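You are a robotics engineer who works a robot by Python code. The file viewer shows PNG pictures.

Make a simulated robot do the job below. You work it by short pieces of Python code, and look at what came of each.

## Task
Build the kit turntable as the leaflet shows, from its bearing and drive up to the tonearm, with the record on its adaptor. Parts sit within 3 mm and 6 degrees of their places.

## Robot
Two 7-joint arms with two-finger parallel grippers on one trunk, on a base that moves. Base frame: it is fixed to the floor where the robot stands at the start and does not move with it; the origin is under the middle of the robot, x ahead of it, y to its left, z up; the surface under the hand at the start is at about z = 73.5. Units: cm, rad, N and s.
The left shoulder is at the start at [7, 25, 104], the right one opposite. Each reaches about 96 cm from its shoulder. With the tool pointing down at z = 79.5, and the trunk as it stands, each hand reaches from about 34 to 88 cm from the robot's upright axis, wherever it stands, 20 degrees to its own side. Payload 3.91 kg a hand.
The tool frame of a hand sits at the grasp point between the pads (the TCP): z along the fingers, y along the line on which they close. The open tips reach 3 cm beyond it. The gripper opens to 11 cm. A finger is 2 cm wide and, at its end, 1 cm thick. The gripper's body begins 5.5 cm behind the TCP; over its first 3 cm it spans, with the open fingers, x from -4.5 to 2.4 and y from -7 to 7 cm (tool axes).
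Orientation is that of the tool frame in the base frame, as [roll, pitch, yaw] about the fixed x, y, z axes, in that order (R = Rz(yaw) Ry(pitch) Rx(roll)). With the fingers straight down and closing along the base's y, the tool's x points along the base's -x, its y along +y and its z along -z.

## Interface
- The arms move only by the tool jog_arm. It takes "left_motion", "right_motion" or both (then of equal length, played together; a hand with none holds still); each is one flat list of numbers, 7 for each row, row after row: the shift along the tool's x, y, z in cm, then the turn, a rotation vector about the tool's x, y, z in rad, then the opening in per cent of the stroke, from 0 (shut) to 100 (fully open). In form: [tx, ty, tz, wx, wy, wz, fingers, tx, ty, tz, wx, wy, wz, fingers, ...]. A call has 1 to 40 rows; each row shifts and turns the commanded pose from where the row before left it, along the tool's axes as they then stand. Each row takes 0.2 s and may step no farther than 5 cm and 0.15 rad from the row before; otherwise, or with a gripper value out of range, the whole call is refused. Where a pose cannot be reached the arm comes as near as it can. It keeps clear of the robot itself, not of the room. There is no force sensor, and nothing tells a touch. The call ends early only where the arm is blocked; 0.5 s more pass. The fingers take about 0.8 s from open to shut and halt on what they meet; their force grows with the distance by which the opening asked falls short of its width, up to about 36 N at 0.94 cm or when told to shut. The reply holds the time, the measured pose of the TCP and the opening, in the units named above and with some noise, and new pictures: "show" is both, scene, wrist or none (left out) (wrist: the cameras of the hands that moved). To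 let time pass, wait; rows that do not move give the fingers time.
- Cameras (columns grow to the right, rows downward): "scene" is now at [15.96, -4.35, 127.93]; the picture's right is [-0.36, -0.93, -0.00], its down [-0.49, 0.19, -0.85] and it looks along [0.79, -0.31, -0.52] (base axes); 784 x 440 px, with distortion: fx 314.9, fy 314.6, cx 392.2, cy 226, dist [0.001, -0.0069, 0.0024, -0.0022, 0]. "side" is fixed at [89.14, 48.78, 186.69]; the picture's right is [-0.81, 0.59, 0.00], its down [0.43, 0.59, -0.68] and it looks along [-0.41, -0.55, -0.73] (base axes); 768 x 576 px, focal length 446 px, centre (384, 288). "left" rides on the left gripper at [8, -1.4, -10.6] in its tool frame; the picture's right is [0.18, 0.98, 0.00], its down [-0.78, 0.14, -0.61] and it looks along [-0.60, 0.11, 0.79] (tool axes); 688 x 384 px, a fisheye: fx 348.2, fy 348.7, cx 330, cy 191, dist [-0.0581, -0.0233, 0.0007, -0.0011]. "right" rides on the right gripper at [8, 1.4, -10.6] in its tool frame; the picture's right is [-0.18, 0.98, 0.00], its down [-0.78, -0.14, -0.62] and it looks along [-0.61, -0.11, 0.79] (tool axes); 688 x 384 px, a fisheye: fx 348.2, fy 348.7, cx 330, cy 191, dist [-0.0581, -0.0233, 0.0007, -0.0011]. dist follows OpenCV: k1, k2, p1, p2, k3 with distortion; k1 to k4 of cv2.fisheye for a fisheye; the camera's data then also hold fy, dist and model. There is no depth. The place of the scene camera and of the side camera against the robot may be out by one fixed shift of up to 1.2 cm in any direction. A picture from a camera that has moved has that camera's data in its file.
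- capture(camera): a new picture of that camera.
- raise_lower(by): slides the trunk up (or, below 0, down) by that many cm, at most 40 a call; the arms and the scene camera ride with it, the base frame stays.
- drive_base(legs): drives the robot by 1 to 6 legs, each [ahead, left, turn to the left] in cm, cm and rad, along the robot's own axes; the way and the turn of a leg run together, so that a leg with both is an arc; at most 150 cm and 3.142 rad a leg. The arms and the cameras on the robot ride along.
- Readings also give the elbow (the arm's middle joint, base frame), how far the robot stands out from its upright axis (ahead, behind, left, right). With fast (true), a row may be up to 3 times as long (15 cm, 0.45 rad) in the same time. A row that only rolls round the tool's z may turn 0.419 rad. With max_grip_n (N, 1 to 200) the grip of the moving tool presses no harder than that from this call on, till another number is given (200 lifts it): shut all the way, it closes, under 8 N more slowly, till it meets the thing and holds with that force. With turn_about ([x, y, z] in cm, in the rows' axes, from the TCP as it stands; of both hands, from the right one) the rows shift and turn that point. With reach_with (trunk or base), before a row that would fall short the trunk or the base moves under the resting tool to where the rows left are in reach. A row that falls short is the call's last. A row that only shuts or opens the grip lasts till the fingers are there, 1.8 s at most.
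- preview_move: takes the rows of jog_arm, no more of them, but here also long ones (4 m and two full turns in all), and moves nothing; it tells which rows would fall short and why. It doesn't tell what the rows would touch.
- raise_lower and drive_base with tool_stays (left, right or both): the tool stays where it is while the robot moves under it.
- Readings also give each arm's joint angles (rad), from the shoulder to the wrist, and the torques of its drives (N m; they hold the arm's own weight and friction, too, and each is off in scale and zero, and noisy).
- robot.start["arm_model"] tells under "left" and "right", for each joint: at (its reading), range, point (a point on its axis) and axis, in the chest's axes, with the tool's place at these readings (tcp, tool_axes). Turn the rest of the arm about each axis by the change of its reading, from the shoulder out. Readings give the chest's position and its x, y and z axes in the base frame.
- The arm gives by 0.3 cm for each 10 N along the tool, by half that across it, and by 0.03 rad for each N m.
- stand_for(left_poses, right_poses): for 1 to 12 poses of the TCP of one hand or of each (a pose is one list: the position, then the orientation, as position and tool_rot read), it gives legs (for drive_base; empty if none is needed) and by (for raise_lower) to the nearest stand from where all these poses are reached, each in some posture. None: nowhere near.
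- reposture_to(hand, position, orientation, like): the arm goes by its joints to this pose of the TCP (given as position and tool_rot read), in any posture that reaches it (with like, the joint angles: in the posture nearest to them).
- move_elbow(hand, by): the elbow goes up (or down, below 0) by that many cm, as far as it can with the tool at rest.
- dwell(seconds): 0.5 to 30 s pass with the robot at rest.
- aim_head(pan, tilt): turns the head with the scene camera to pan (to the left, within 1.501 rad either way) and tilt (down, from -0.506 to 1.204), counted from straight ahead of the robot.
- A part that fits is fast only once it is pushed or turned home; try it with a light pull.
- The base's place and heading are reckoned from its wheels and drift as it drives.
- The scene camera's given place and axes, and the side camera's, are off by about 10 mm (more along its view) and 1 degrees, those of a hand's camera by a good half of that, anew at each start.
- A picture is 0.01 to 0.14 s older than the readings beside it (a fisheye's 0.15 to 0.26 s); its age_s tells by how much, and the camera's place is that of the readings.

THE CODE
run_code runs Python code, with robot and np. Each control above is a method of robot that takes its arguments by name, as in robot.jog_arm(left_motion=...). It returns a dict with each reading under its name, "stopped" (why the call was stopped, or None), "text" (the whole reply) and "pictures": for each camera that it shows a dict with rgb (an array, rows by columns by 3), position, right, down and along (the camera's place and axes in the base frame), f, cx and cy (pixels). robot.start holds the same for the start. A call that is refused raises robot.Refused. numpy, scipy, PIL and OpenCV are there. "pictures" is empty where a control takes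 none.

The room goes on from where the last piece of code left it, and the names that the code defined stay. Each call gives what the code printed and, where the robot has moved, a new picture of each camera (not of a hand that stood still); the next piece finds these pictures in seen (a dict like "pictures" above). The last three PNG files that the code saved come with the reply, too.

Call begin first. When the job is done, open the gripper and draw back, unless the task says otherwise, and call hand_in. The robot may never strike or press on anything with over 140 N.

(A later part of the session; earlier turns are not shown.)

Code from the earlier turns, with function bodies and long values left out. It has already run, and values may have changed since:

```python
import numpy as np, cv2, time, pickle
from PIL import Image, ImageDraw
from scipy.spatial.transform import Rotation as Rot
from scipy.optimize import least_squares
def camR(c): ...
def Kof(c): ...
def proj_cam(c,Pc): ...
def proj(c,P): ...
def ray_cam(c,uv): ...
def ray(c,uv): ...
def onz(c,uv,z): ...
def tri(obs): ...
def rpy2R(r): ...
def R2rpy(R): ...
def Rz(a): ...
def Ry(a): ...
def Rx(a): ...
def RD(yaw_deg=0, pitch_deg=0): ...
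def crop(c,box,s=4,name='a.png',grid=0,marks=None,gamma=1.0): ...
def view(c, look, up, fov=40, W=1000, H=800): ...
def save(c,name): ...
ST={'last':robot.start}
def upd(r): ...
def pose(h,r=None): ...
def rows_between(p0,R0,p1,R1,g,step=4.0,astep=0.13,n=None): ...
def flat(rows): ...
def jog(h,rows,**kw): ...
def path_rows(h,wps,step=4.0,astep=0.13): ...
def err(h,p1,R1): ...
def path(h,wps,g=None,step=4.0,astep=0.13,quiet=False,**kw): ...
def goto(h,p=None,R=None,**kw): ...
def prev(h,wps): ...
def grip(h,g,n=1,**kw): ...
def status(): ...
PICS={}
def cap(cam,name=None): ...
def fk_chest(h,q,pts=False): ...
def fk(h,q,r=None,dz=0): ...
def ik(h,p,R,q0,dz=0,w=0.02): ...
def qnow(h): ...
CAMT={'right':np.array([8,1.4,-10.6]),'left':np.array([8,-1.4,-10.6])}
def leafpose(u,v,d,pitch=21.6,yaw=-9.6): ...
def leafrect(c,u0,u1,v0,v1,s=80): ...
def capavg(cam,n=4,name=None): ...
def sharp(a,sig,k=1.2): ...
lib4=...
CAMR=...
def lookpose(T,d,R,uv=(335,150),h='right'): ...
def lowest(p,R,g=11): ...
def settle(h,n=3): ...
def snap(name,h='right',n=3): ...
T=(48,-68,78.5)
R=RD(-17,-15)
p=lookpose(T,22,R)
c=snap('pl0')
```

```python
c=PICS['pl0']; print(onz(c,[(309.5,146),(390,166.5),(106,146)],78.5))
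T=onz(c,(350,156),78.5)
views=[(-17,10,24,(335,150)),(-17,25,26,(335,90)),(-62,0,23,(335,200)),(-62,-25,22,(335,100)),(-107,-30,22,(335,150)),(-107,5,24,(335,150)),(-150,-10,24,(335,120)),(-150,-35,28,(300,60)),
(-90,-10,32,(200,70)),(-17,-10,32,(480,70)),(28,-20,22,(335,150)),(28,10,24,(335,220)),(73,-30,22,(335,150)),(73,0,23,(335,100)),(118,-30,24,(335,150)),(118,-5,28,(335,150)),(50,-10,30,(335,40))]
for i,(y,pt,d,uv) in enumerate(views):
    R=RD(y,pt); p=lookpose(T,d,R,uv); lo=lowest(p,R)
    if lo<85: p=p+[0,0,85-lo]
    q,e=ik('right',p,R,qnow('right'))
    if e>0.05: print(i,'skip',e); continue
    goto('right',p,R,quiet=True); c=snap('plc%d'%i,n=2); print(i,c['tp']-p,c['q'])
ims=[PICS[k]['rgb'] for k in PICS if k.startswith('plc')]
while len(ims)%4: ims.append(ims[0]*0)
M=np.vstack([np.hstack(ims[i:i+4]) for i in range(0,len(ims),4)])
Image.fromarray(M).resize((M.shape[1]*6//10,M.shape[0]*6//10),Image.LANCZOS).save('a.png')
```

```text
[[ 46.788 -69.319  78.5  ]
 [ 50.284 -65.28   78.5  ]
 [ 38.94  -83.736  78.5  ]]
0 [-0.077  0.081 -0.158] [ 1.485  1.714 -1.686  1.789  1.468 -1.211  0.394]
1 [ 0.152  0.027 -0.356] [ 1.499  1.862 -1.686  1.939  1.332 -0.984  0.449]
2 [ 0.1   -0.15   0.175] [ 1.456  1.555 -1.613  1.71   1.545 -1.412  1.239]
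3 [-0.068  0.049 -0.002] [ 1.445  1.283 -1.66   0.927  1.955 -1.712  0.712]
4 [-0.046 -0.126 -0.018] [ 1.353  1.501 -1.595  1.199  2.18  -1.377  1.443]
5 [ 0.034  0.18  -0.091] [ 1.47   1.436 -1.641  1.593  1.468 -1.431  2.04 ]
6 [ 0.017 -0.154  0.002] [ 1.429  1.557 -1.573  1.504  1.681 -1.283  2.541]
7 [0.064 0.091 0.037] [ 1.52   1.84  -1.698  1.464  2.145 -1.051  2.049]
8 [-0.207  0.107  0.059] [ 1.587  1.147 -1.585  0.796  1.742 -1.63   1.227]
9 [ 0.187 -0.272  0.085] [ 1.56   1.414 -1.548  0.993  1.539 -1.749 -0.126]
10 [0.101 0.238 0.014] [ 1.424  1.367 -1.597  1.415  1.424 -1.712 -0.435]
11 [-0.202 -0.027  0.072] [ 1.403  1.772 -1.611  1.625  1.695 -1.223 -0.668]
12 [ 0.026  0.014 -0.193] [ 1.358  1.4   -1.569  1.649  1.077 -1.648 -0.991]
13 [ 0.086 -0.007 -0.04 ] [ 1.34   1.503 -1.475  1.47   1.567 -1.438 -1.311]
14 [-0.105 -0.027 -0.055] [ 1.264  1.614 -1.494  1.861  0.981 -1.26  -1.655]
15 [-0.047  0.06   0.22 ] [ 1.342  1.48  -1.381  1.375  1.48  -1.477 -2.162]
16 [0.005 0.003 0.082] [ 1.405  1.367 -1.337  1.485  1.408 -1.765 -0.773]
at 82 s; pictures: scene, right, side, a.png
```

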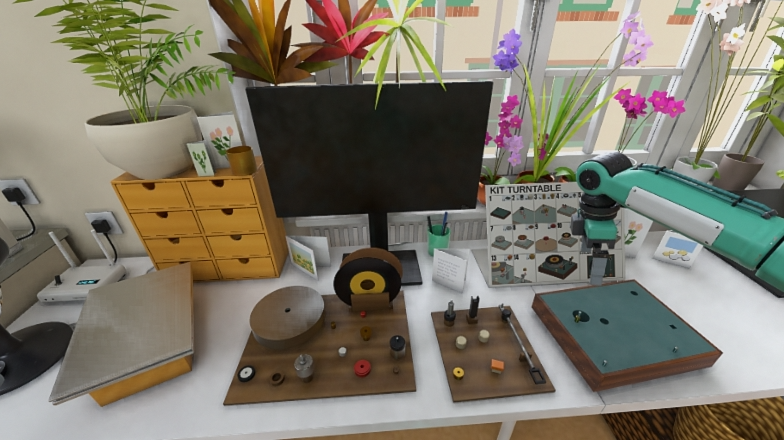

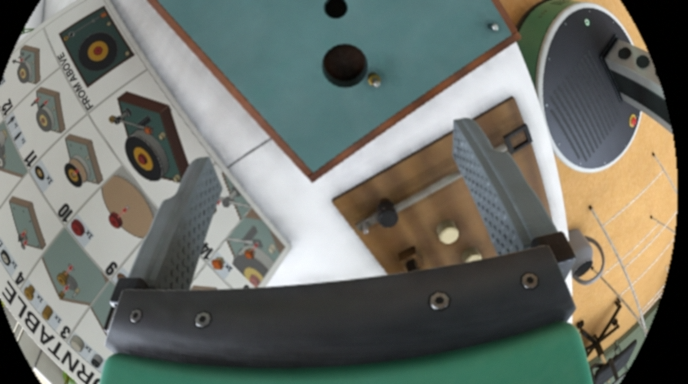

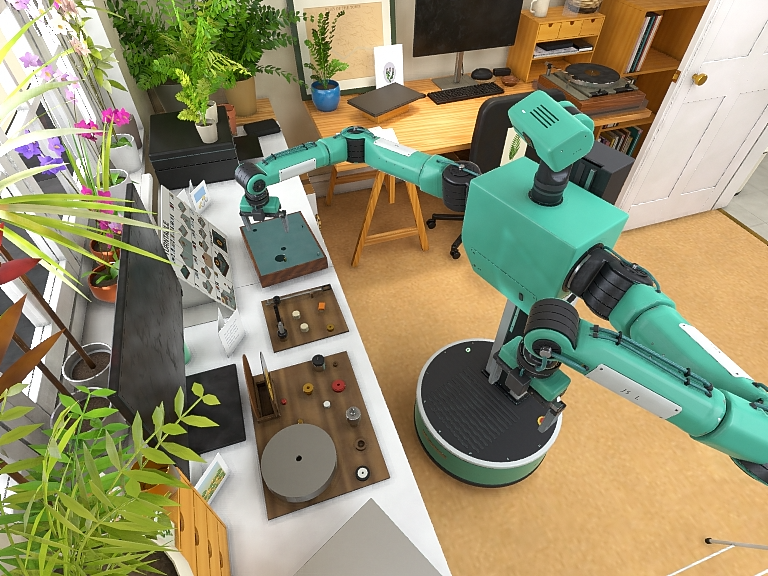

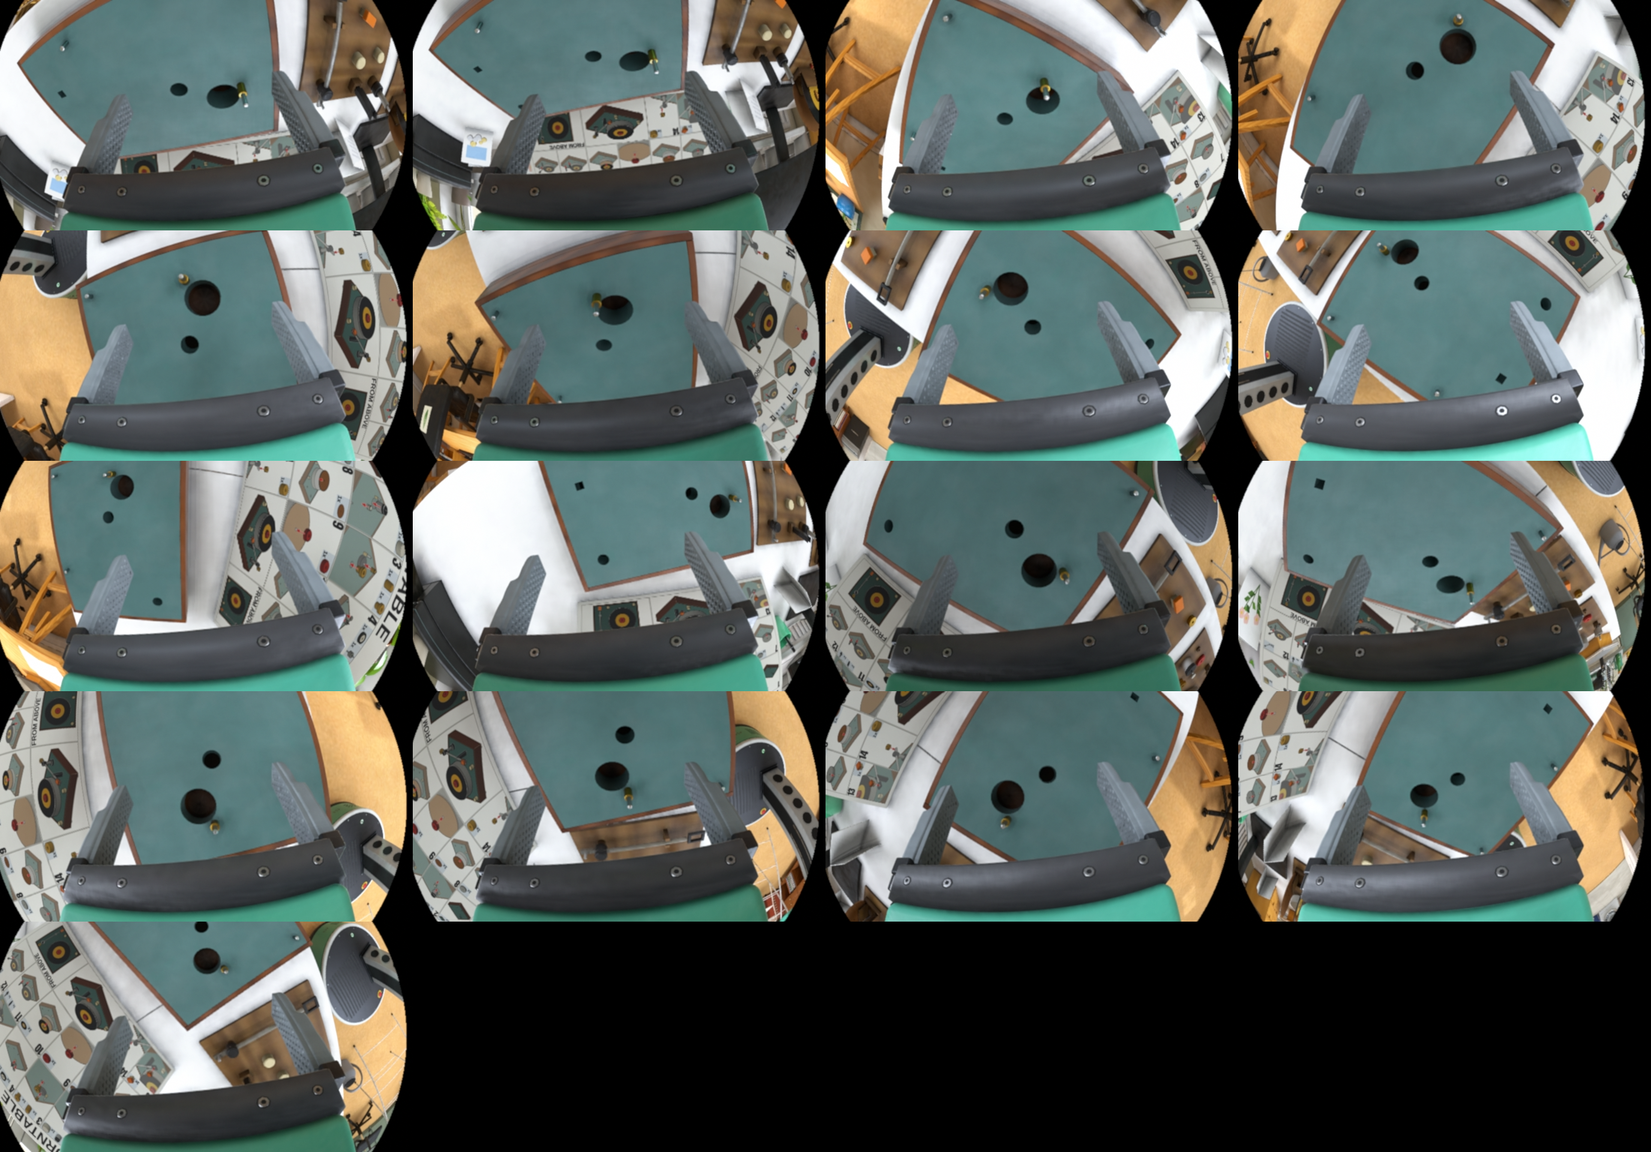

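```python
lib5=r'''
from scipy import ndimage as ndi
def orth(M):
    u,s,vt=np.linalg.svd(M); return u@vt
HE={'right':np.zeros(6),'left':np.zeros(6)}
def cc(c,X=None,dp=None):
    if 'tp' not in c: return c
    h=c.get('hand','right'); X=HE[h] if X is None else X
    tp,tR=c['tp'],c['tR']
    dp=c.get('dp') if dp is None else dp
    if dp is not None: tp=tp+dp[:3]; tR=Rot.from_rotvec(dp[3:]).as_matrix()@tR
    Rc=tR@orth(CAMR[h])@Rot.from_rotvec(X[3:6]).as_matrix()
    d=dict(c); d['position']=tp+tR@(CAMT[h]+X[:3]); d['right'],d['down'],d['along']=Rc.T
    if len(X)>6: d['f']=c['f']*(1+X[6]); d['fy']=c['fy']*(1+X[6]); d['cx']=c['cx']+X[7]; d['cy']=c['cy']+X[8]
    d['tp_']=tp; d['tR_']=tR; del d['tp']
    return d
def circ(x,y,z,r,n=48,a0=0,a1=360):
    a=np.radians(np.linspace(a0,a1,n,endpoint=False)); return np.c_[x+r*np.cos(a),y+r*np.sin(a),np.full(n,z)]
def samp(img,uv):
    return ndi.map_coordinates(img,[uv[...,1],uv[...,0]],order=1,mode='nearest')
def find_edges(img,uv,nrm,w=4,pol=0,thr=3):
    # img 2D float; returns points, strength
    s=np.arange(-w,w+.01,0.25)
    P=uv[:,None,:]+s[None,:,None]*nrm[:,None,:]
    if img.ndim==2:
        g=ndi.gaussian_filter1d(samp(img,P),3,axis=1,order=1,mode='nearest')*4
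        g=np.abs(g) if pol==0 else g*pol
    else:
        g=np.sqrt(sum((ndi.gaussian_filter1d(samp(img[...,k],P),3,axis=1,order=1,mode='nearest')*4)**2 for k in range(img.shape[2]))/img.shape[2])
    i=np.argmax(g,1); ok=(i>1)&(i<len(s)-2); i=np.clip(i,1,len(s)-2); k=np.arange(len(i))
    a,b,c_=g[k,i-1],g[k,i],g[k,i+1]; den=a-2*b+c_; off=np.where(np.abs(den)>1e-9,0.5*(a-c_)/np.where(den==0,1,den),0)
    t=s[i]+np.clip(off,-1,1)*.25
    E=uv+t[:,None]*nrm
    ok&=(b>thr)&(E[:,0]>3)&(E[:,0]<img.shape[1]-4)&(E[:,1]>3)&(E[:,1]<img.shape[0]-4)
    return E,ok,b
def circ_edges(c,x,y,z,r,img,w=4,pol=0,thr=3,n=48,a0=0,a1=360):
    uv=proj(c,circ(x,y,z,r,n,a0,a1)); uo=proj(c,circ(x,y,z,r*1.01,n,a0,a1)); ut=proj(c,circ(x,y,z,r,n,a0+.5,a1+.5))-uv
    nr=np.c_[ut[:,1],-ut[:,0]]; nr/=np.linalg.norm(nr,axis=1)[:,None]; nr*=np.sign(((uo-uv)*nr).sum(1))[:,None]
    E,ok,b=find_edges(img,uv,nr,w,pol,thr); return E[ok]
def lin(a): return (np.asarray(a,float)/255)**2.2*255
def gray(c): return c['rgb'].astype(float).mean(2)
def circ_res(c,E,x,y,z,r):
    # residual in pixels of edge points E from a level circle
    P=onz(c,E,z); d=P[:,:2]-[x,y]; rr=np.linalg.norm(d,axis=1); u=d/rr[:,None]
    Q=np.c_[[x,y]+u*r,np.full(len(u),z)]; q=proj(c,Q); t=proj(c,Q+np.c_[-u[:,1],u[:,0],0*rr]*.01)-q
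    t/=np.linalg.norm(t,axis=1)[:,None]; e=E-q
    return e[:,0]*t[:,1]-e[:,1]*t[:,0]
def ortho(c,x,y,z,size=6,res=100,yaw=-17):
    n=int(size*res); s=(np.arange(n)-n/2+.5)/res
    ea=Rz(np.radians(yaw))@[1,0,0]; eb=Rz(np.radians(yaw))@[0,1,0]
    P=np.array([x,y,z])-s[:,None,None]*ea-s[None,:,None]*eb
    uv=proj(c,P.reshape(-1,3)).reshape(n,n,2).astype(np.float32)
    return cv2.remap(c['rgb'],uv[...,0],uv[...,1],cv2.INTER_CUBIC)
def tile(ims,ncol,name=None):
    ims=[np.array(i) for i in ims]; H=max(i.shape[0] for i in ims); W=max(i.shape[1] for i in ims)
    ims=[np.pad(i,((0,H-i.shape[0]+2),(0,W-i.shape[1]+2),(0,0))) for i in ims]
    while len(ims)%ncol: ims.append(ims[0]*0)
    M=np.vstack([np.hstack(ims[i:i+ncol]) for i in range(0,len(ims),ncol)])
    if name: Image.fromarray(M).save(name)
    return M
'''
open('/workdir/lib5.py','w').write(lib5); exec(lib5)
keys=['pl0']+['plc%d'%i for i in range(17)]
H={'bear':[46.788,-69.319,78.5,1.0],'mot':[50.284,-65.28,78.5,1.9]}
obs=[]
for k in keys:
    c=cc(PICS[k]); g=gray(c)
    for n,hh in H.items():
        uv=proj(c,hh[:3])[0]
        if uv[1]<15: continue
        bg=np.median(g[max(0,int(uv[1])-45):int(uv[1])+45,int(uv[0])-45:int(uv[0])+45])
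        m=ndi.binary_opening(g<bg*0.66,iterations=2); lab,nl=ndi.label(m)
        cen=np.array(ndi.center_of_mass(m,lab,range(1,nl+1)))[:,::-1]; j=np.argmin(np.linalg.norm(cen-uv,axis=1))
        obs.append((k,n,cen[j])); print(k,n,(cen[j]-uv).round(1),end='; ')
    print()
def f(x):
    return np.concatenate([proj(cc(PICS[k],x[:6]),x[6:9] if n=='bear' else np.r_[x[9:11],x[8]])[0]-uv for k,n,uv in obs])
s=least_squares(f,np.r_[np.zeros(6),H['bear'][:3],H['mot'][:2]],loss='soft_l1'); print(s.x, np.std(s.fun))
HE['right']=s.x[:6]; H['bear'][:3]=s.x[6:9]; H['mot'][:3]=np.r_[s.x[9:11],s.x[8]]
for it in range(3):
    obs2=[]
    for k in keys:
        c=cc(PICS[k]); g=gray(c)
        for n,hh in H.items():
            E=circ_edges(c,*hh,g,w=4,pol=1,thr=5)
            if len(E)>30: obs2.append((k,n,E))
    def f2(x):
        return np.concatenate([circ_res(cc(PICS[k],x[:6]),E,*(np.r_[x[6:9],x[11]] if n=='bear' else np.r_[x[9:11],x[8],x[12]])) for k,n,E in obs2])
    s=least_squares(f2,np.r_[HE['right'],H['bear'][:3],H['mot'][:2],H['bear'][3],H['mot'][3]],loss='soft_l1',f_scale=0.7); x=s.x
    HE['right']=x[:6]; H['bear']=list(np.r_[x[6:9],x[11]]); H['mot']=list(np.r_[x[9:11],x[8],x[12]]); print(x,np.std(s.fun),np.median(np.abs(s.fun)))
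for k,n,E in obs2:
    c=cc(PICS[k]); hh=H[n]
    s=least_squares(lambda y:circ_res(c,E,y[0],y[1],hh[2],y[2]),[hh[0],hh[1],hh[3]],loss='soft_l1',f_scale=0.3)
    print(k,n,(s.x-[hh[0],hh[1],hh[3]]).round(3),np.median(np.abs(s.fun)).round(2))
```

```text
pl0 bear [0.7 2.3]; pl0 mot [1.1 2.2]; 
plc0 bear [0.6 7.6]; plc0 mot [3.8 4.8]; 
plc1 bear [2.2 6.2]; plc1 mot [4.8 3.6]; 
plc2 bear [-4.8  7.1]; plc2 mot [-6.2  9.3]; 
plc3 bear [-7.1 -5.2]; plc3 mot [-6.5 -4.8]; 
plc4 bear [-10.1   3.6]; plc4 mot [-9.7  4. ]; 
plc5 bear [-7.9 10.5]; plc5 mot [-11.1  10.5]; 
plc6 bear [-7.  10.2]; plc6 mot [-7.6 11. ]; 
plc7 bear [-10.   -1.4]; plc7 mot [-12.1  -0.7]; 
plc8 bear [-11.3  -2.1]; plc8 mot [-12.5  -2. ]; 
plc9 bear [ 8.2 -2.7]; plc9 mot [ 7.9 -3.6]; 
plc10 bear [3.7 3.4]; plc10 mot [3.3 3.5]; 
plc11 bear [ 5.3 10.3]; plc11 mot [3.6 7.6]; 
plc12 bear [5.8 3.8]; plc12 mot [7.  4.8]; 
plc13 bear [7.1 8.8]; plc13 mot [8.  8.8]; 
plc14 bear [2.5 7.9]; plc14 mot [2.7 6.9]; 
plc15 bear [ 1.9 12.7]; plc15 mot [ 2.8 12.7]; 
plc16 mot [ 6.4 -3.6]; 
[  0.223   0.054   0.956  -0.021   0.004  -0.007  46.528 -68.942  79.443  49.726 -65.107] 1.138370075173359
[  0.211   0.018   0.871  -0.02    0.005  -0.006  46.512 -68.944  79.551  49.768 -65.19    0.912   1.826] 0.7656583534840445 0.5449307292795086
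[  0.213   0.021   0.864  -0.02    0.005  -0.006  46.511 -68.946  79.558  49.77  -65.196   0.912   1.823] 0.7632838010821593 0.5493126516721286
[  0.213   0.021   0.864  -0.02    0.005  -0.006  46.511 -68.946  79.558  49.77  -65.196   0.912   1.823] 0.7635436239270315 0.5484189083594464
pl0 bear [0.089 0.007 0.011] 0.05
pl0 mot [0.096 0.032 0.016] 0.08
plc0 bear [0.011 0.025 0.01 ] 0.07
plc0 mot [0.038 0.041 0.008] 0.09
plc1 bear [-0.03   0.08  -0.006] 0.06
plc1 mot [-0.06   0.038 -0.015] 0.07
plc2 bear [0.041 0.011 0.002] 0.09
plc2 mot [0.029 0.012 0.003] 0.08
plc3 bear [-0.054  0.038  0.008] 0.07
plc3 mot [-0.039  0.057  0.004] 0.1
plc4 bear [-0.054 -0.044  0.011] 0.08
plc4 mot [-0.054 -0.028  0.005] 0.09
plc5 bear [-0.051  0.022  0.008] 0.05
plc5 mot [-0.026  0.003 -0.004] 0.16
plc6 bear [-0.024 -0.015  0.005] 0.11
plc6 mot [-0.036 -0.023  0.004] 0.1
plc7 bear [-0.022  0.051 -0.006] 0.09
plc7 mot [-0.033  0.045 -0.004] 0.06
plc8 bear [0.068 0.016 0.001] 0.05
plc8 mot [ 0.072  0.008 -0.001] 0.05
plc9 bear [ 0.017 -0.089 -0.006] 0.04
plc9 mot [ 0.018 -0.075 -0.002] 0.07
plc10 bear [0.138 0.019 0.011] 0.07
plc10 mot [0.154 0.045 0.017] 0.1
plc11 bear [-0.052  0.025  0.001] 0.06
plc11 mot [-0.027  0.023 -0.001] 0.08
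plc12 bear [-0.031 -0.061  0.004] 0.07
plc12 mot [-0.032 -0.045  0.009] 0.09
plc13 bear [ 0.031 -0.029  0.005] 0.06
plc13 mot [ 0.025 -0.042 -0.   ] 0.09
plc14 bear [ 0.003 -0.077 -0.008] 0.11
plc14 mot [ 0.007 -0.077  0.003] 0.09
plc15 bear [-0.015  0.066  0.007] 0.06
plc15 mot [0.005 0.098 0.008] 0.09
plc16 bear [-0.065 -0.025 -0.027] 0.04
plc16 mot [-0.056 -0.029  0.003] 0.08
at 82 s; pictures: none, as the robot has not moved
```

```python
def safe_look(name,T,y,pt,d,uv=(335,140),zmin=86,n=2):
    R=RD(y,pt); p=lookpose(T,d,R,uv); lo=lowest(p,R)
    if lo<zmin:
        # back off along the line of sight
        d2=d
        while lowest(lookpose(T,d2,R,uv),R)<zmin and d2<d+25: d2+=0.5
        p=lookpose(T,d2,R,uv)
    q,e=ik('right',p,R,qnow('right'))
    if e>0.05: print(name,'skip',e); return None
    goto('right',p,R,quiet=True); c=snap(name,n=n); print(name,c['tp'],(c['tp']-p).round(2),c['q']); return c
def upview(c,T,fov=50,W=900,H=640): return view(cc(c),T,(0,0,1),fov,W,H)['rgb']
goto('right',(52,-50,98),RD(-17,0))
safe_look('t2a',(52,-40,75),-17,0,24)
safe_look('t2b',(62,-45,77),-17,10,22)
safe_look('t2c',(46,-42,75),-17,-15,22)
safe_look('t2d',(55,-45,76),-107,0,25)
safe_look('t2e',(55,-45,76),73,0,25)
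tile([PICS[k]['rgb'][::-1,::-1] for k in('t2a','t2b','t2c','t2d','t2e')],2,'a.png')
save(upview(PICS['t2b'],(62,-45,77),55,1400,900),'b.png')
save(upview(PICS['t2e'],(55,-48,76),70,1400,900),'c.png')
```

```text
right at [ 52.03 -49.76  97.83] err [ 0.03  0.24 -0.17] deg [-0.26  0.44 -0.05] open 11.01
t2a [ 46.62 -37.96  89.11] [ 0.07 -0.34 -0.08] [ 1.201  1.297 -1.33   2.101  1.424 -1.513  1.093]
t2b [ 54.95 -41.86  89.3 ] [0.09 0.32 0.12] [ 1.237  1.239 -1.34   1.918  1.292 -1.428  0.979]
t2c [ 44.525 -40.805  89.32 ] [0.06 0.09 0.05] [ 1.211  1.314 -1.346  1.976  1.653 -1.641  0.953]
t2d [ 57.13 -40.12  89.26] [-0.03 -0.13 -0.06] [ 1.248  1.115 -1.302  1.756  1.428 -1.571  2.484]
t2e [ 52.7   -50.215  89.24 ] [-0.14 -0.21 -0.08] [ 1.265  1.333 -1.358  1.761  1.484 -1.497 -0.852]
at 101 s; pictures: scene, right, side, a.png, b.png, c.png
```

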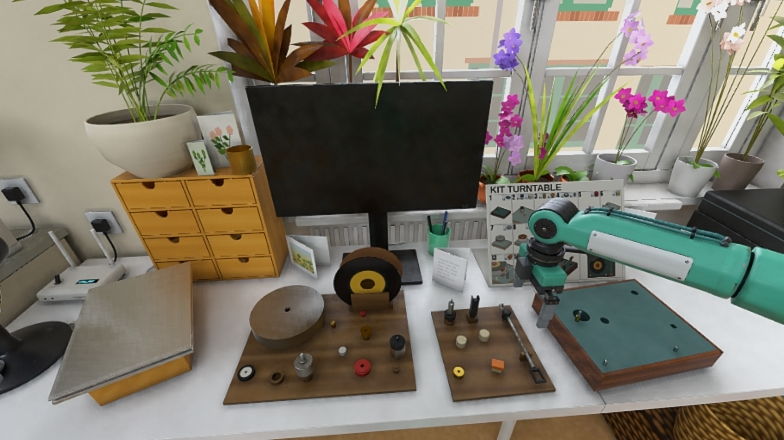

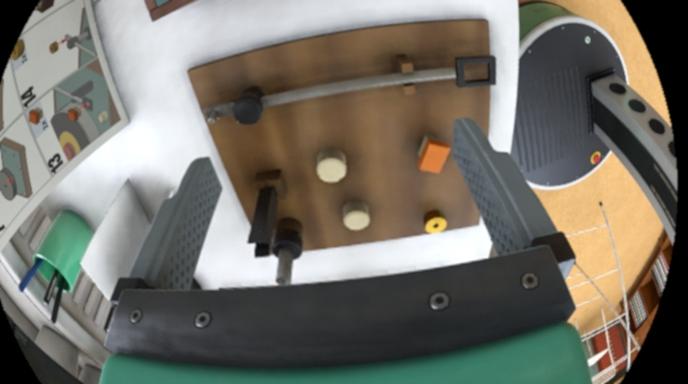

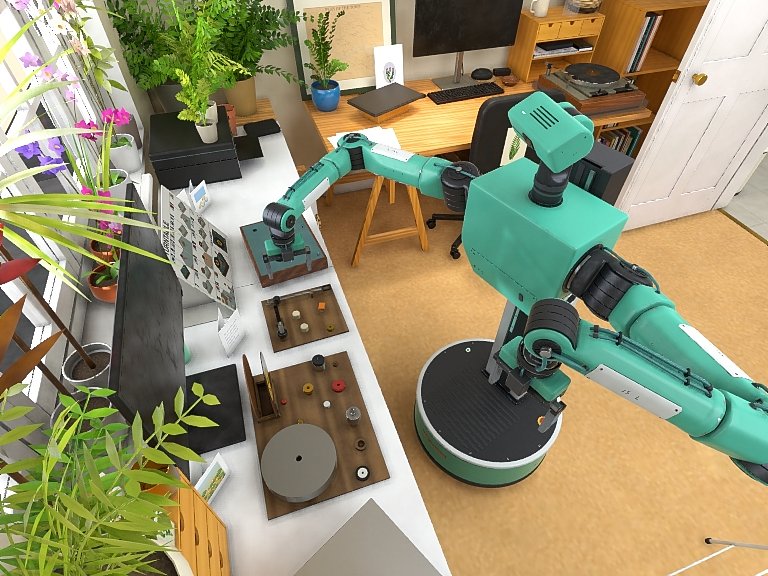

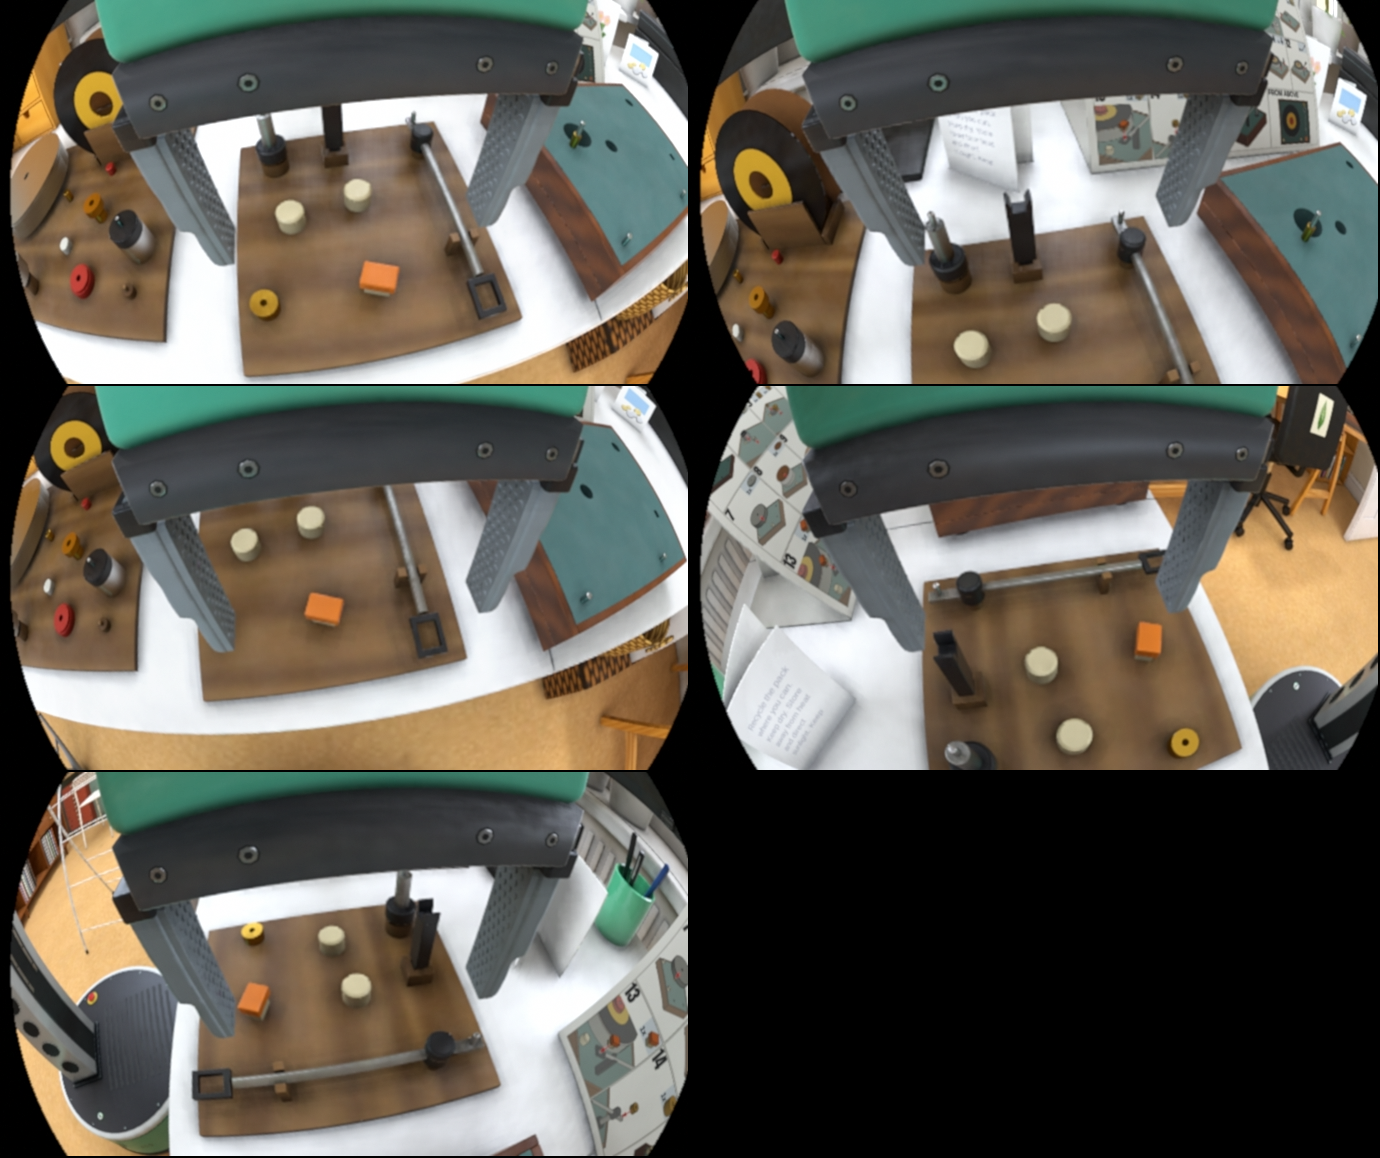

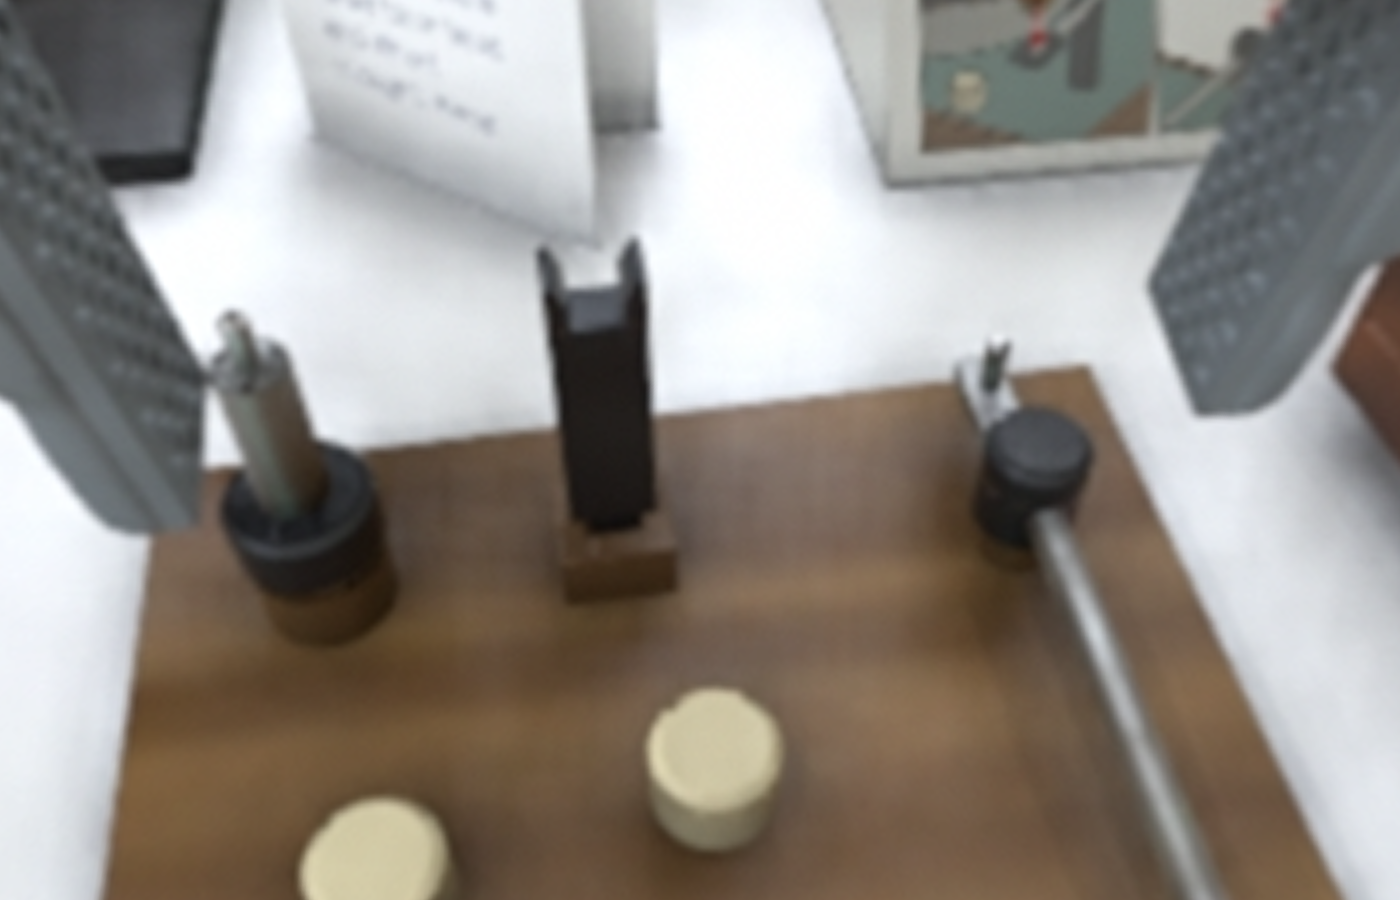

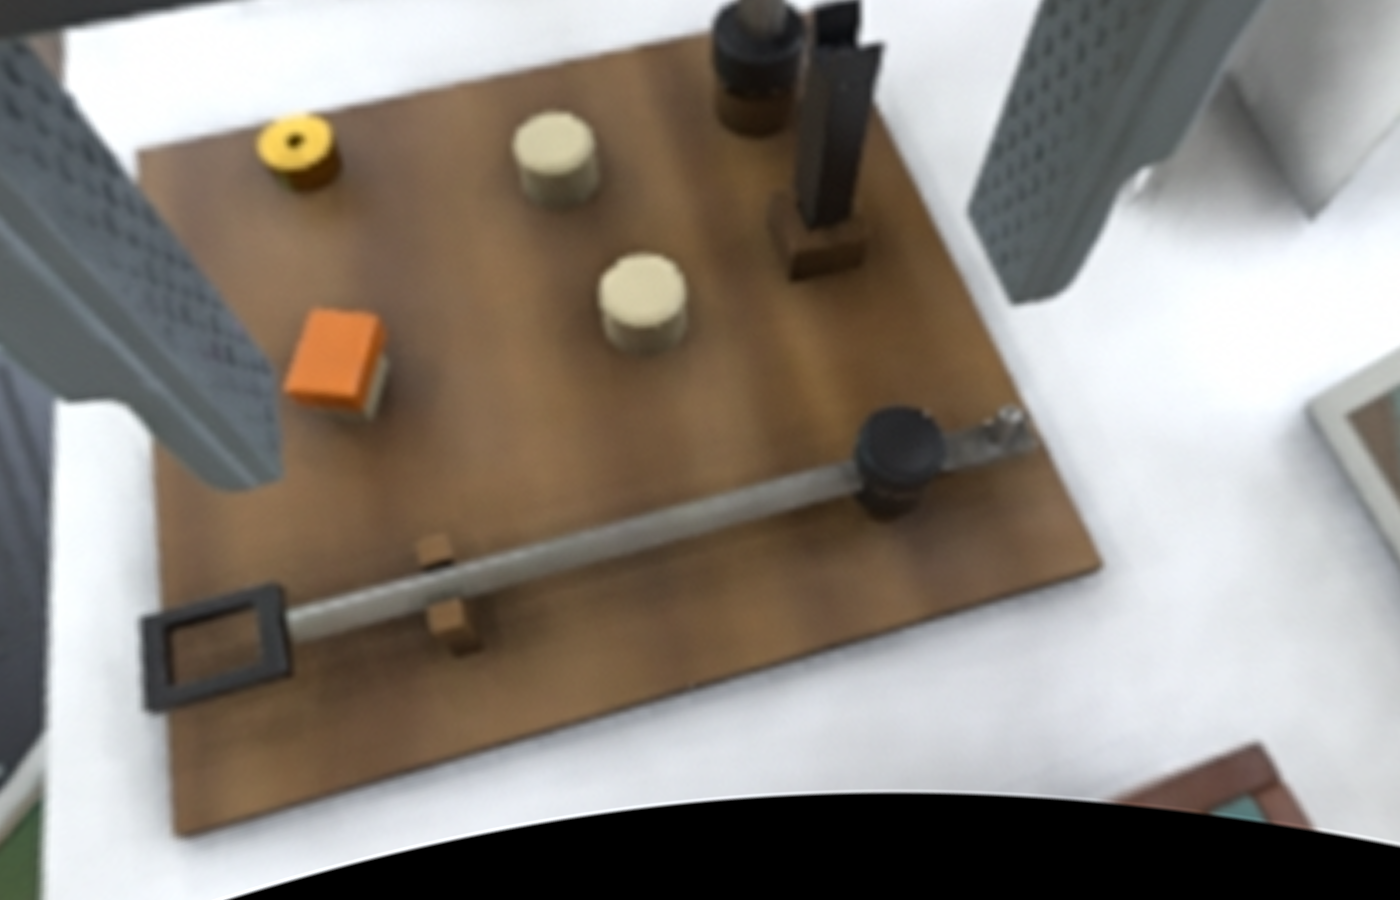

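```python
goto('right',(48,-35,92),RD(-17,0))
safe_look('t1a',(60,-17,76),-17,0,22)
safe_look('t1b',(63,-11,76),-17,15,23)
safe_look('t1c',(60,4,76),-17,0,22)
safe_look('t1d',(72,1,78),-17,20,28)
tile([PICS[k]['rgb'][::-1,::-1] for k in('t1a','t1b','t1c','t1d')],2,'a.png')
save(upview(PICS['t1b'],(62,-14,76),65,1400,900),'b.png')
save(upview(PICS['t1d'],(68,2,77),65,1400,900),'c.png')
```

```text
right at [ 47.98 -34.87  92.05] err [-0.02  0.13  0.05] deg [ 0.12  0.08 -0.05] open 11.01
t1a [ 54.96 -14.88  89.  ] [-0.03 -0.04 -0.32] [ 1.328  0.672 -1.424  1.866  1.386 -1.62   1.473]
t1b [53.41 -7.26 89.51] [ 0.15 -0.06  0.26] [ 1.375  0.501 -1.508  1.972  1.138 -1.653  1.745]
t1c [54.895  6.08  89.22 ] [-0.1  -0.08 -0.1 ] [ 1.36   0.173 -1.447  1.587  1.358 -1.656  1.686]
t1d [62.185  4.655 89.41 ] [-0.06 -0.04  0.1 ] [ 1.431  0.162 -1.559  1.536  1.087 -1.588  1.672]
at 114 s; pictures: scene, right, side, a.png, b.png, c.png
```

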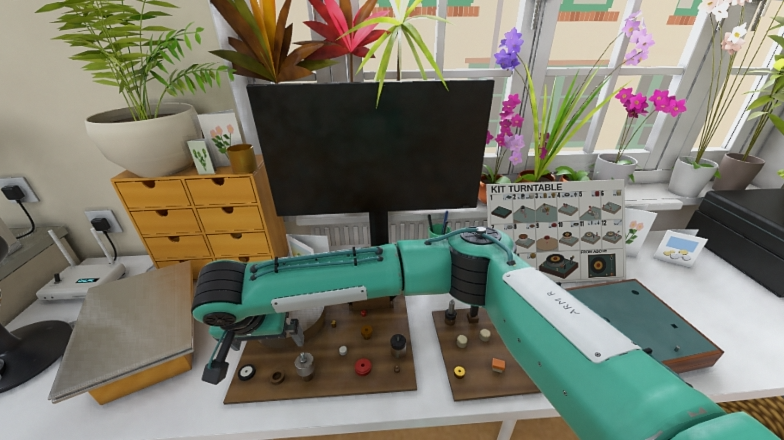

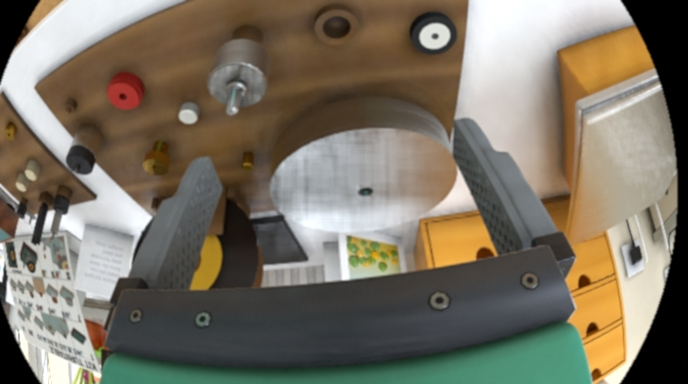

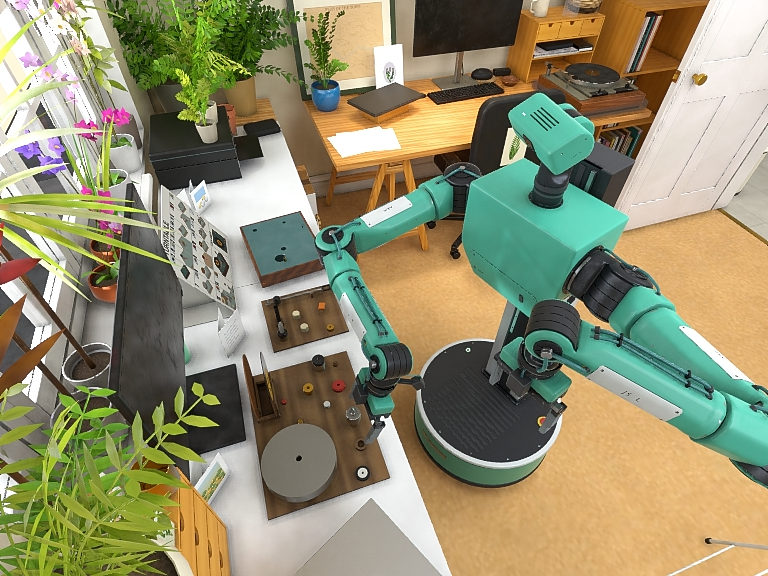

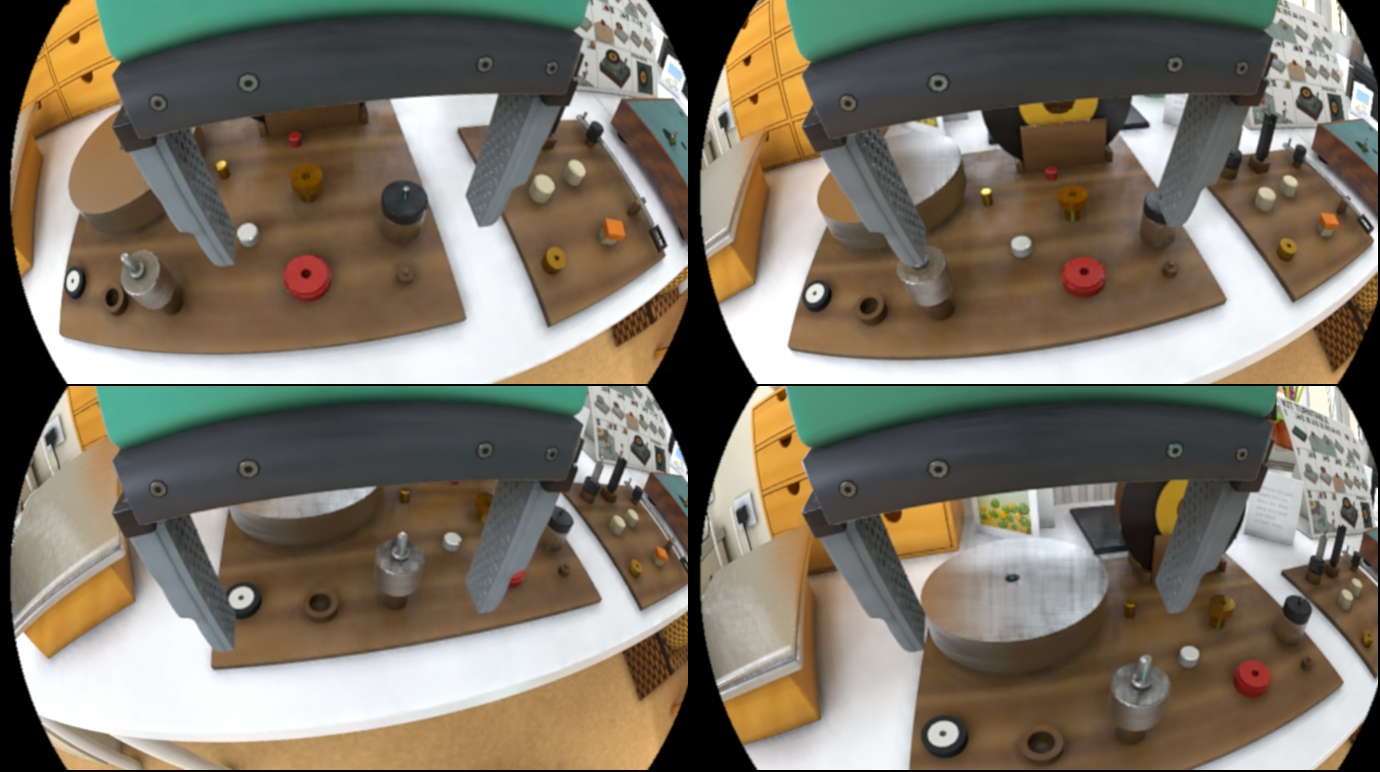

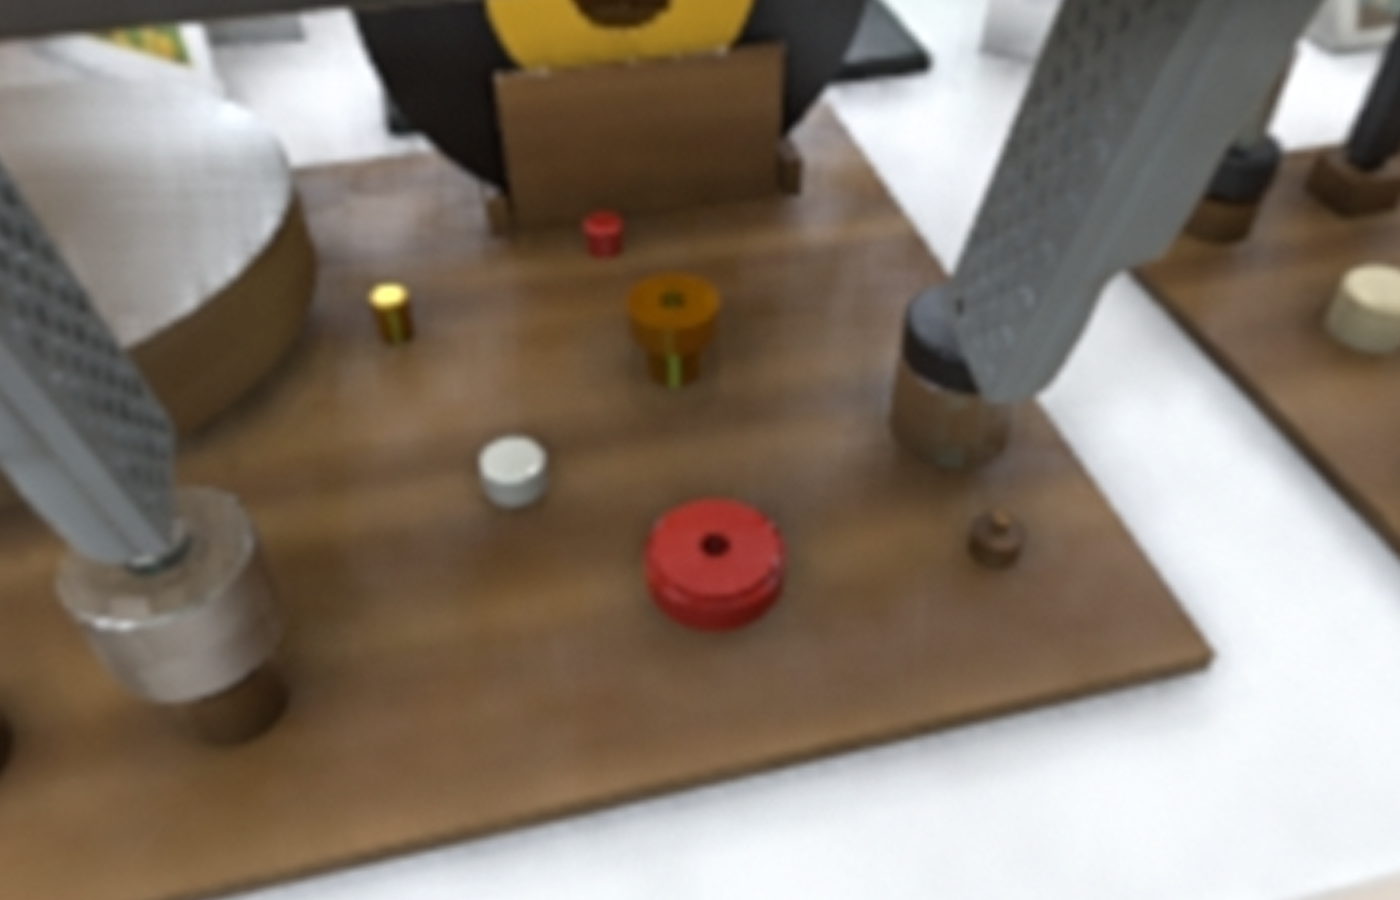

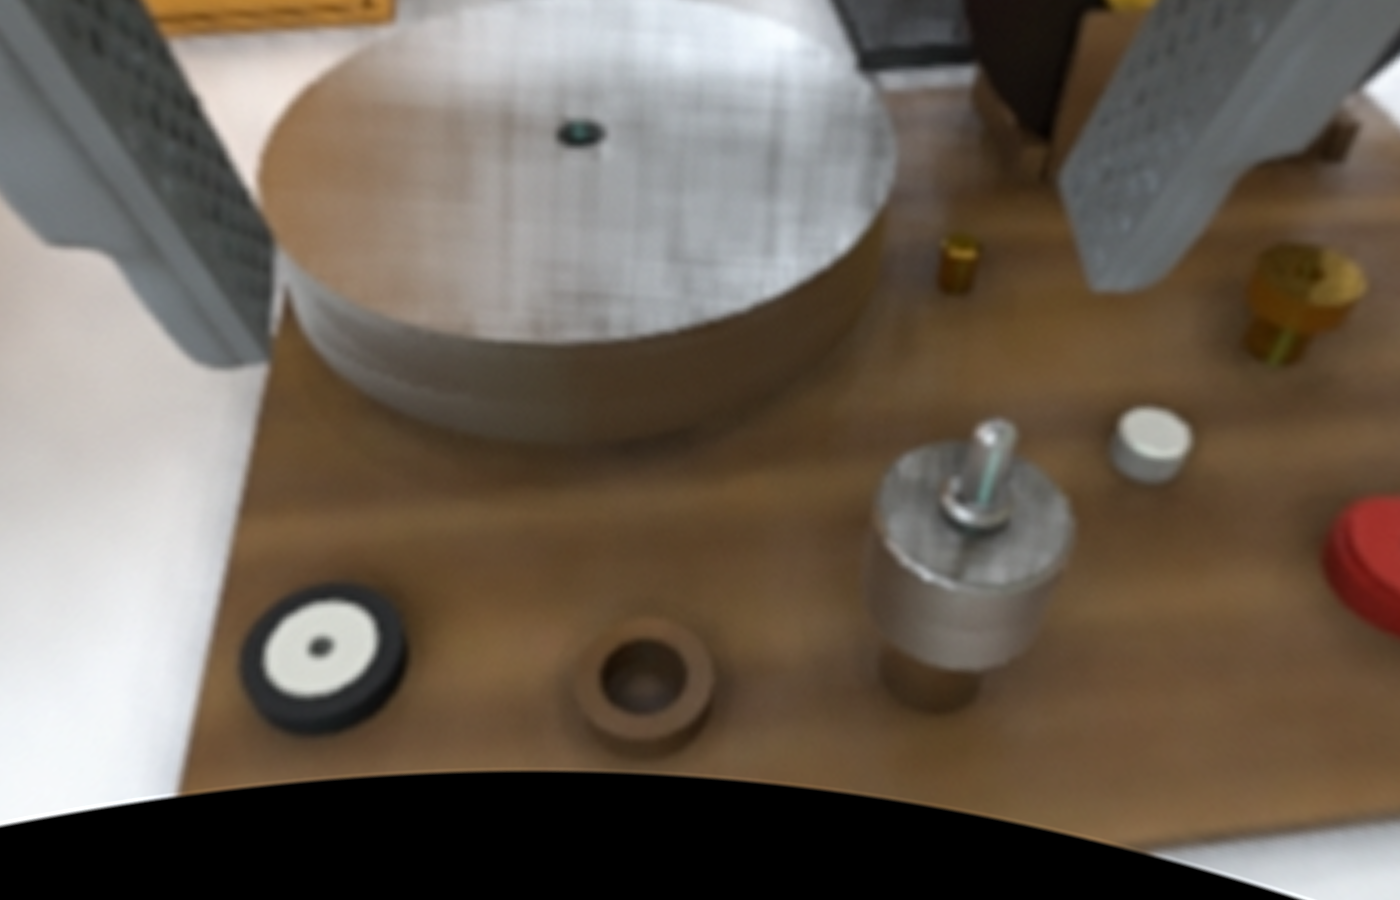

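```python
EA=np.array([np.cos(np.radians(-17.5)),np.sin(np.radians(-17.5)),0]); EB=np.array([-EA[1],EA[0],0])
def ab(a,b,z): return EA*a+EB*b+np.array([0,0,z])
def toab(p): return np.array([p@EA,p@EB,p[2]])
R=RD(-10,42)
for p in (ab(50,23,81),ab(50,4,81)):
    q,e=ik('right',p,R,qnow('right')); print(q,e,lowest(p,R),fk('right',q)[2][3])
prev('right',[(ab(50,23,89),R),(ab(50,23,81),R)])
path('right',[(ab(50,23,89),R),(ab(50,23,81),R)]); c=snap('low1')
save(upview(c,ab(66,22,77),70,1400,700),'a.png')
goto('right',ab(50,3,81),R); c=snap('low2')
save(upview(c,ab(64,3,77),70,1400,700),'b.png')
```

```text
[ 1.329  0.1   -1.825  1.761  0.587 -1.618  1.963] 1.3847957504530458e-05 78.10143491720896 [ 45.729 -26.71  103.862]
[ 1.283  0.578 -1.868  2.212  0.407 -1.627  1.949] 2.402162599734679e-05 78.10143491720896 [ 39.974 -44.896 103.607]
every row is in reach
right at [54.83  7.22 80.87] err [ 0.228  0.32  -0.13 ] deg [-0.03 -0.05 -0.26] open 11.01
right at [ 48.11 -12.56  80.98] err [-0.478 -0.386 -0.02 ] deg [ 0.15 -0.02  0.08] open 11.01
at 119 s; pictures: scene, right, side, a.png, b.png
```

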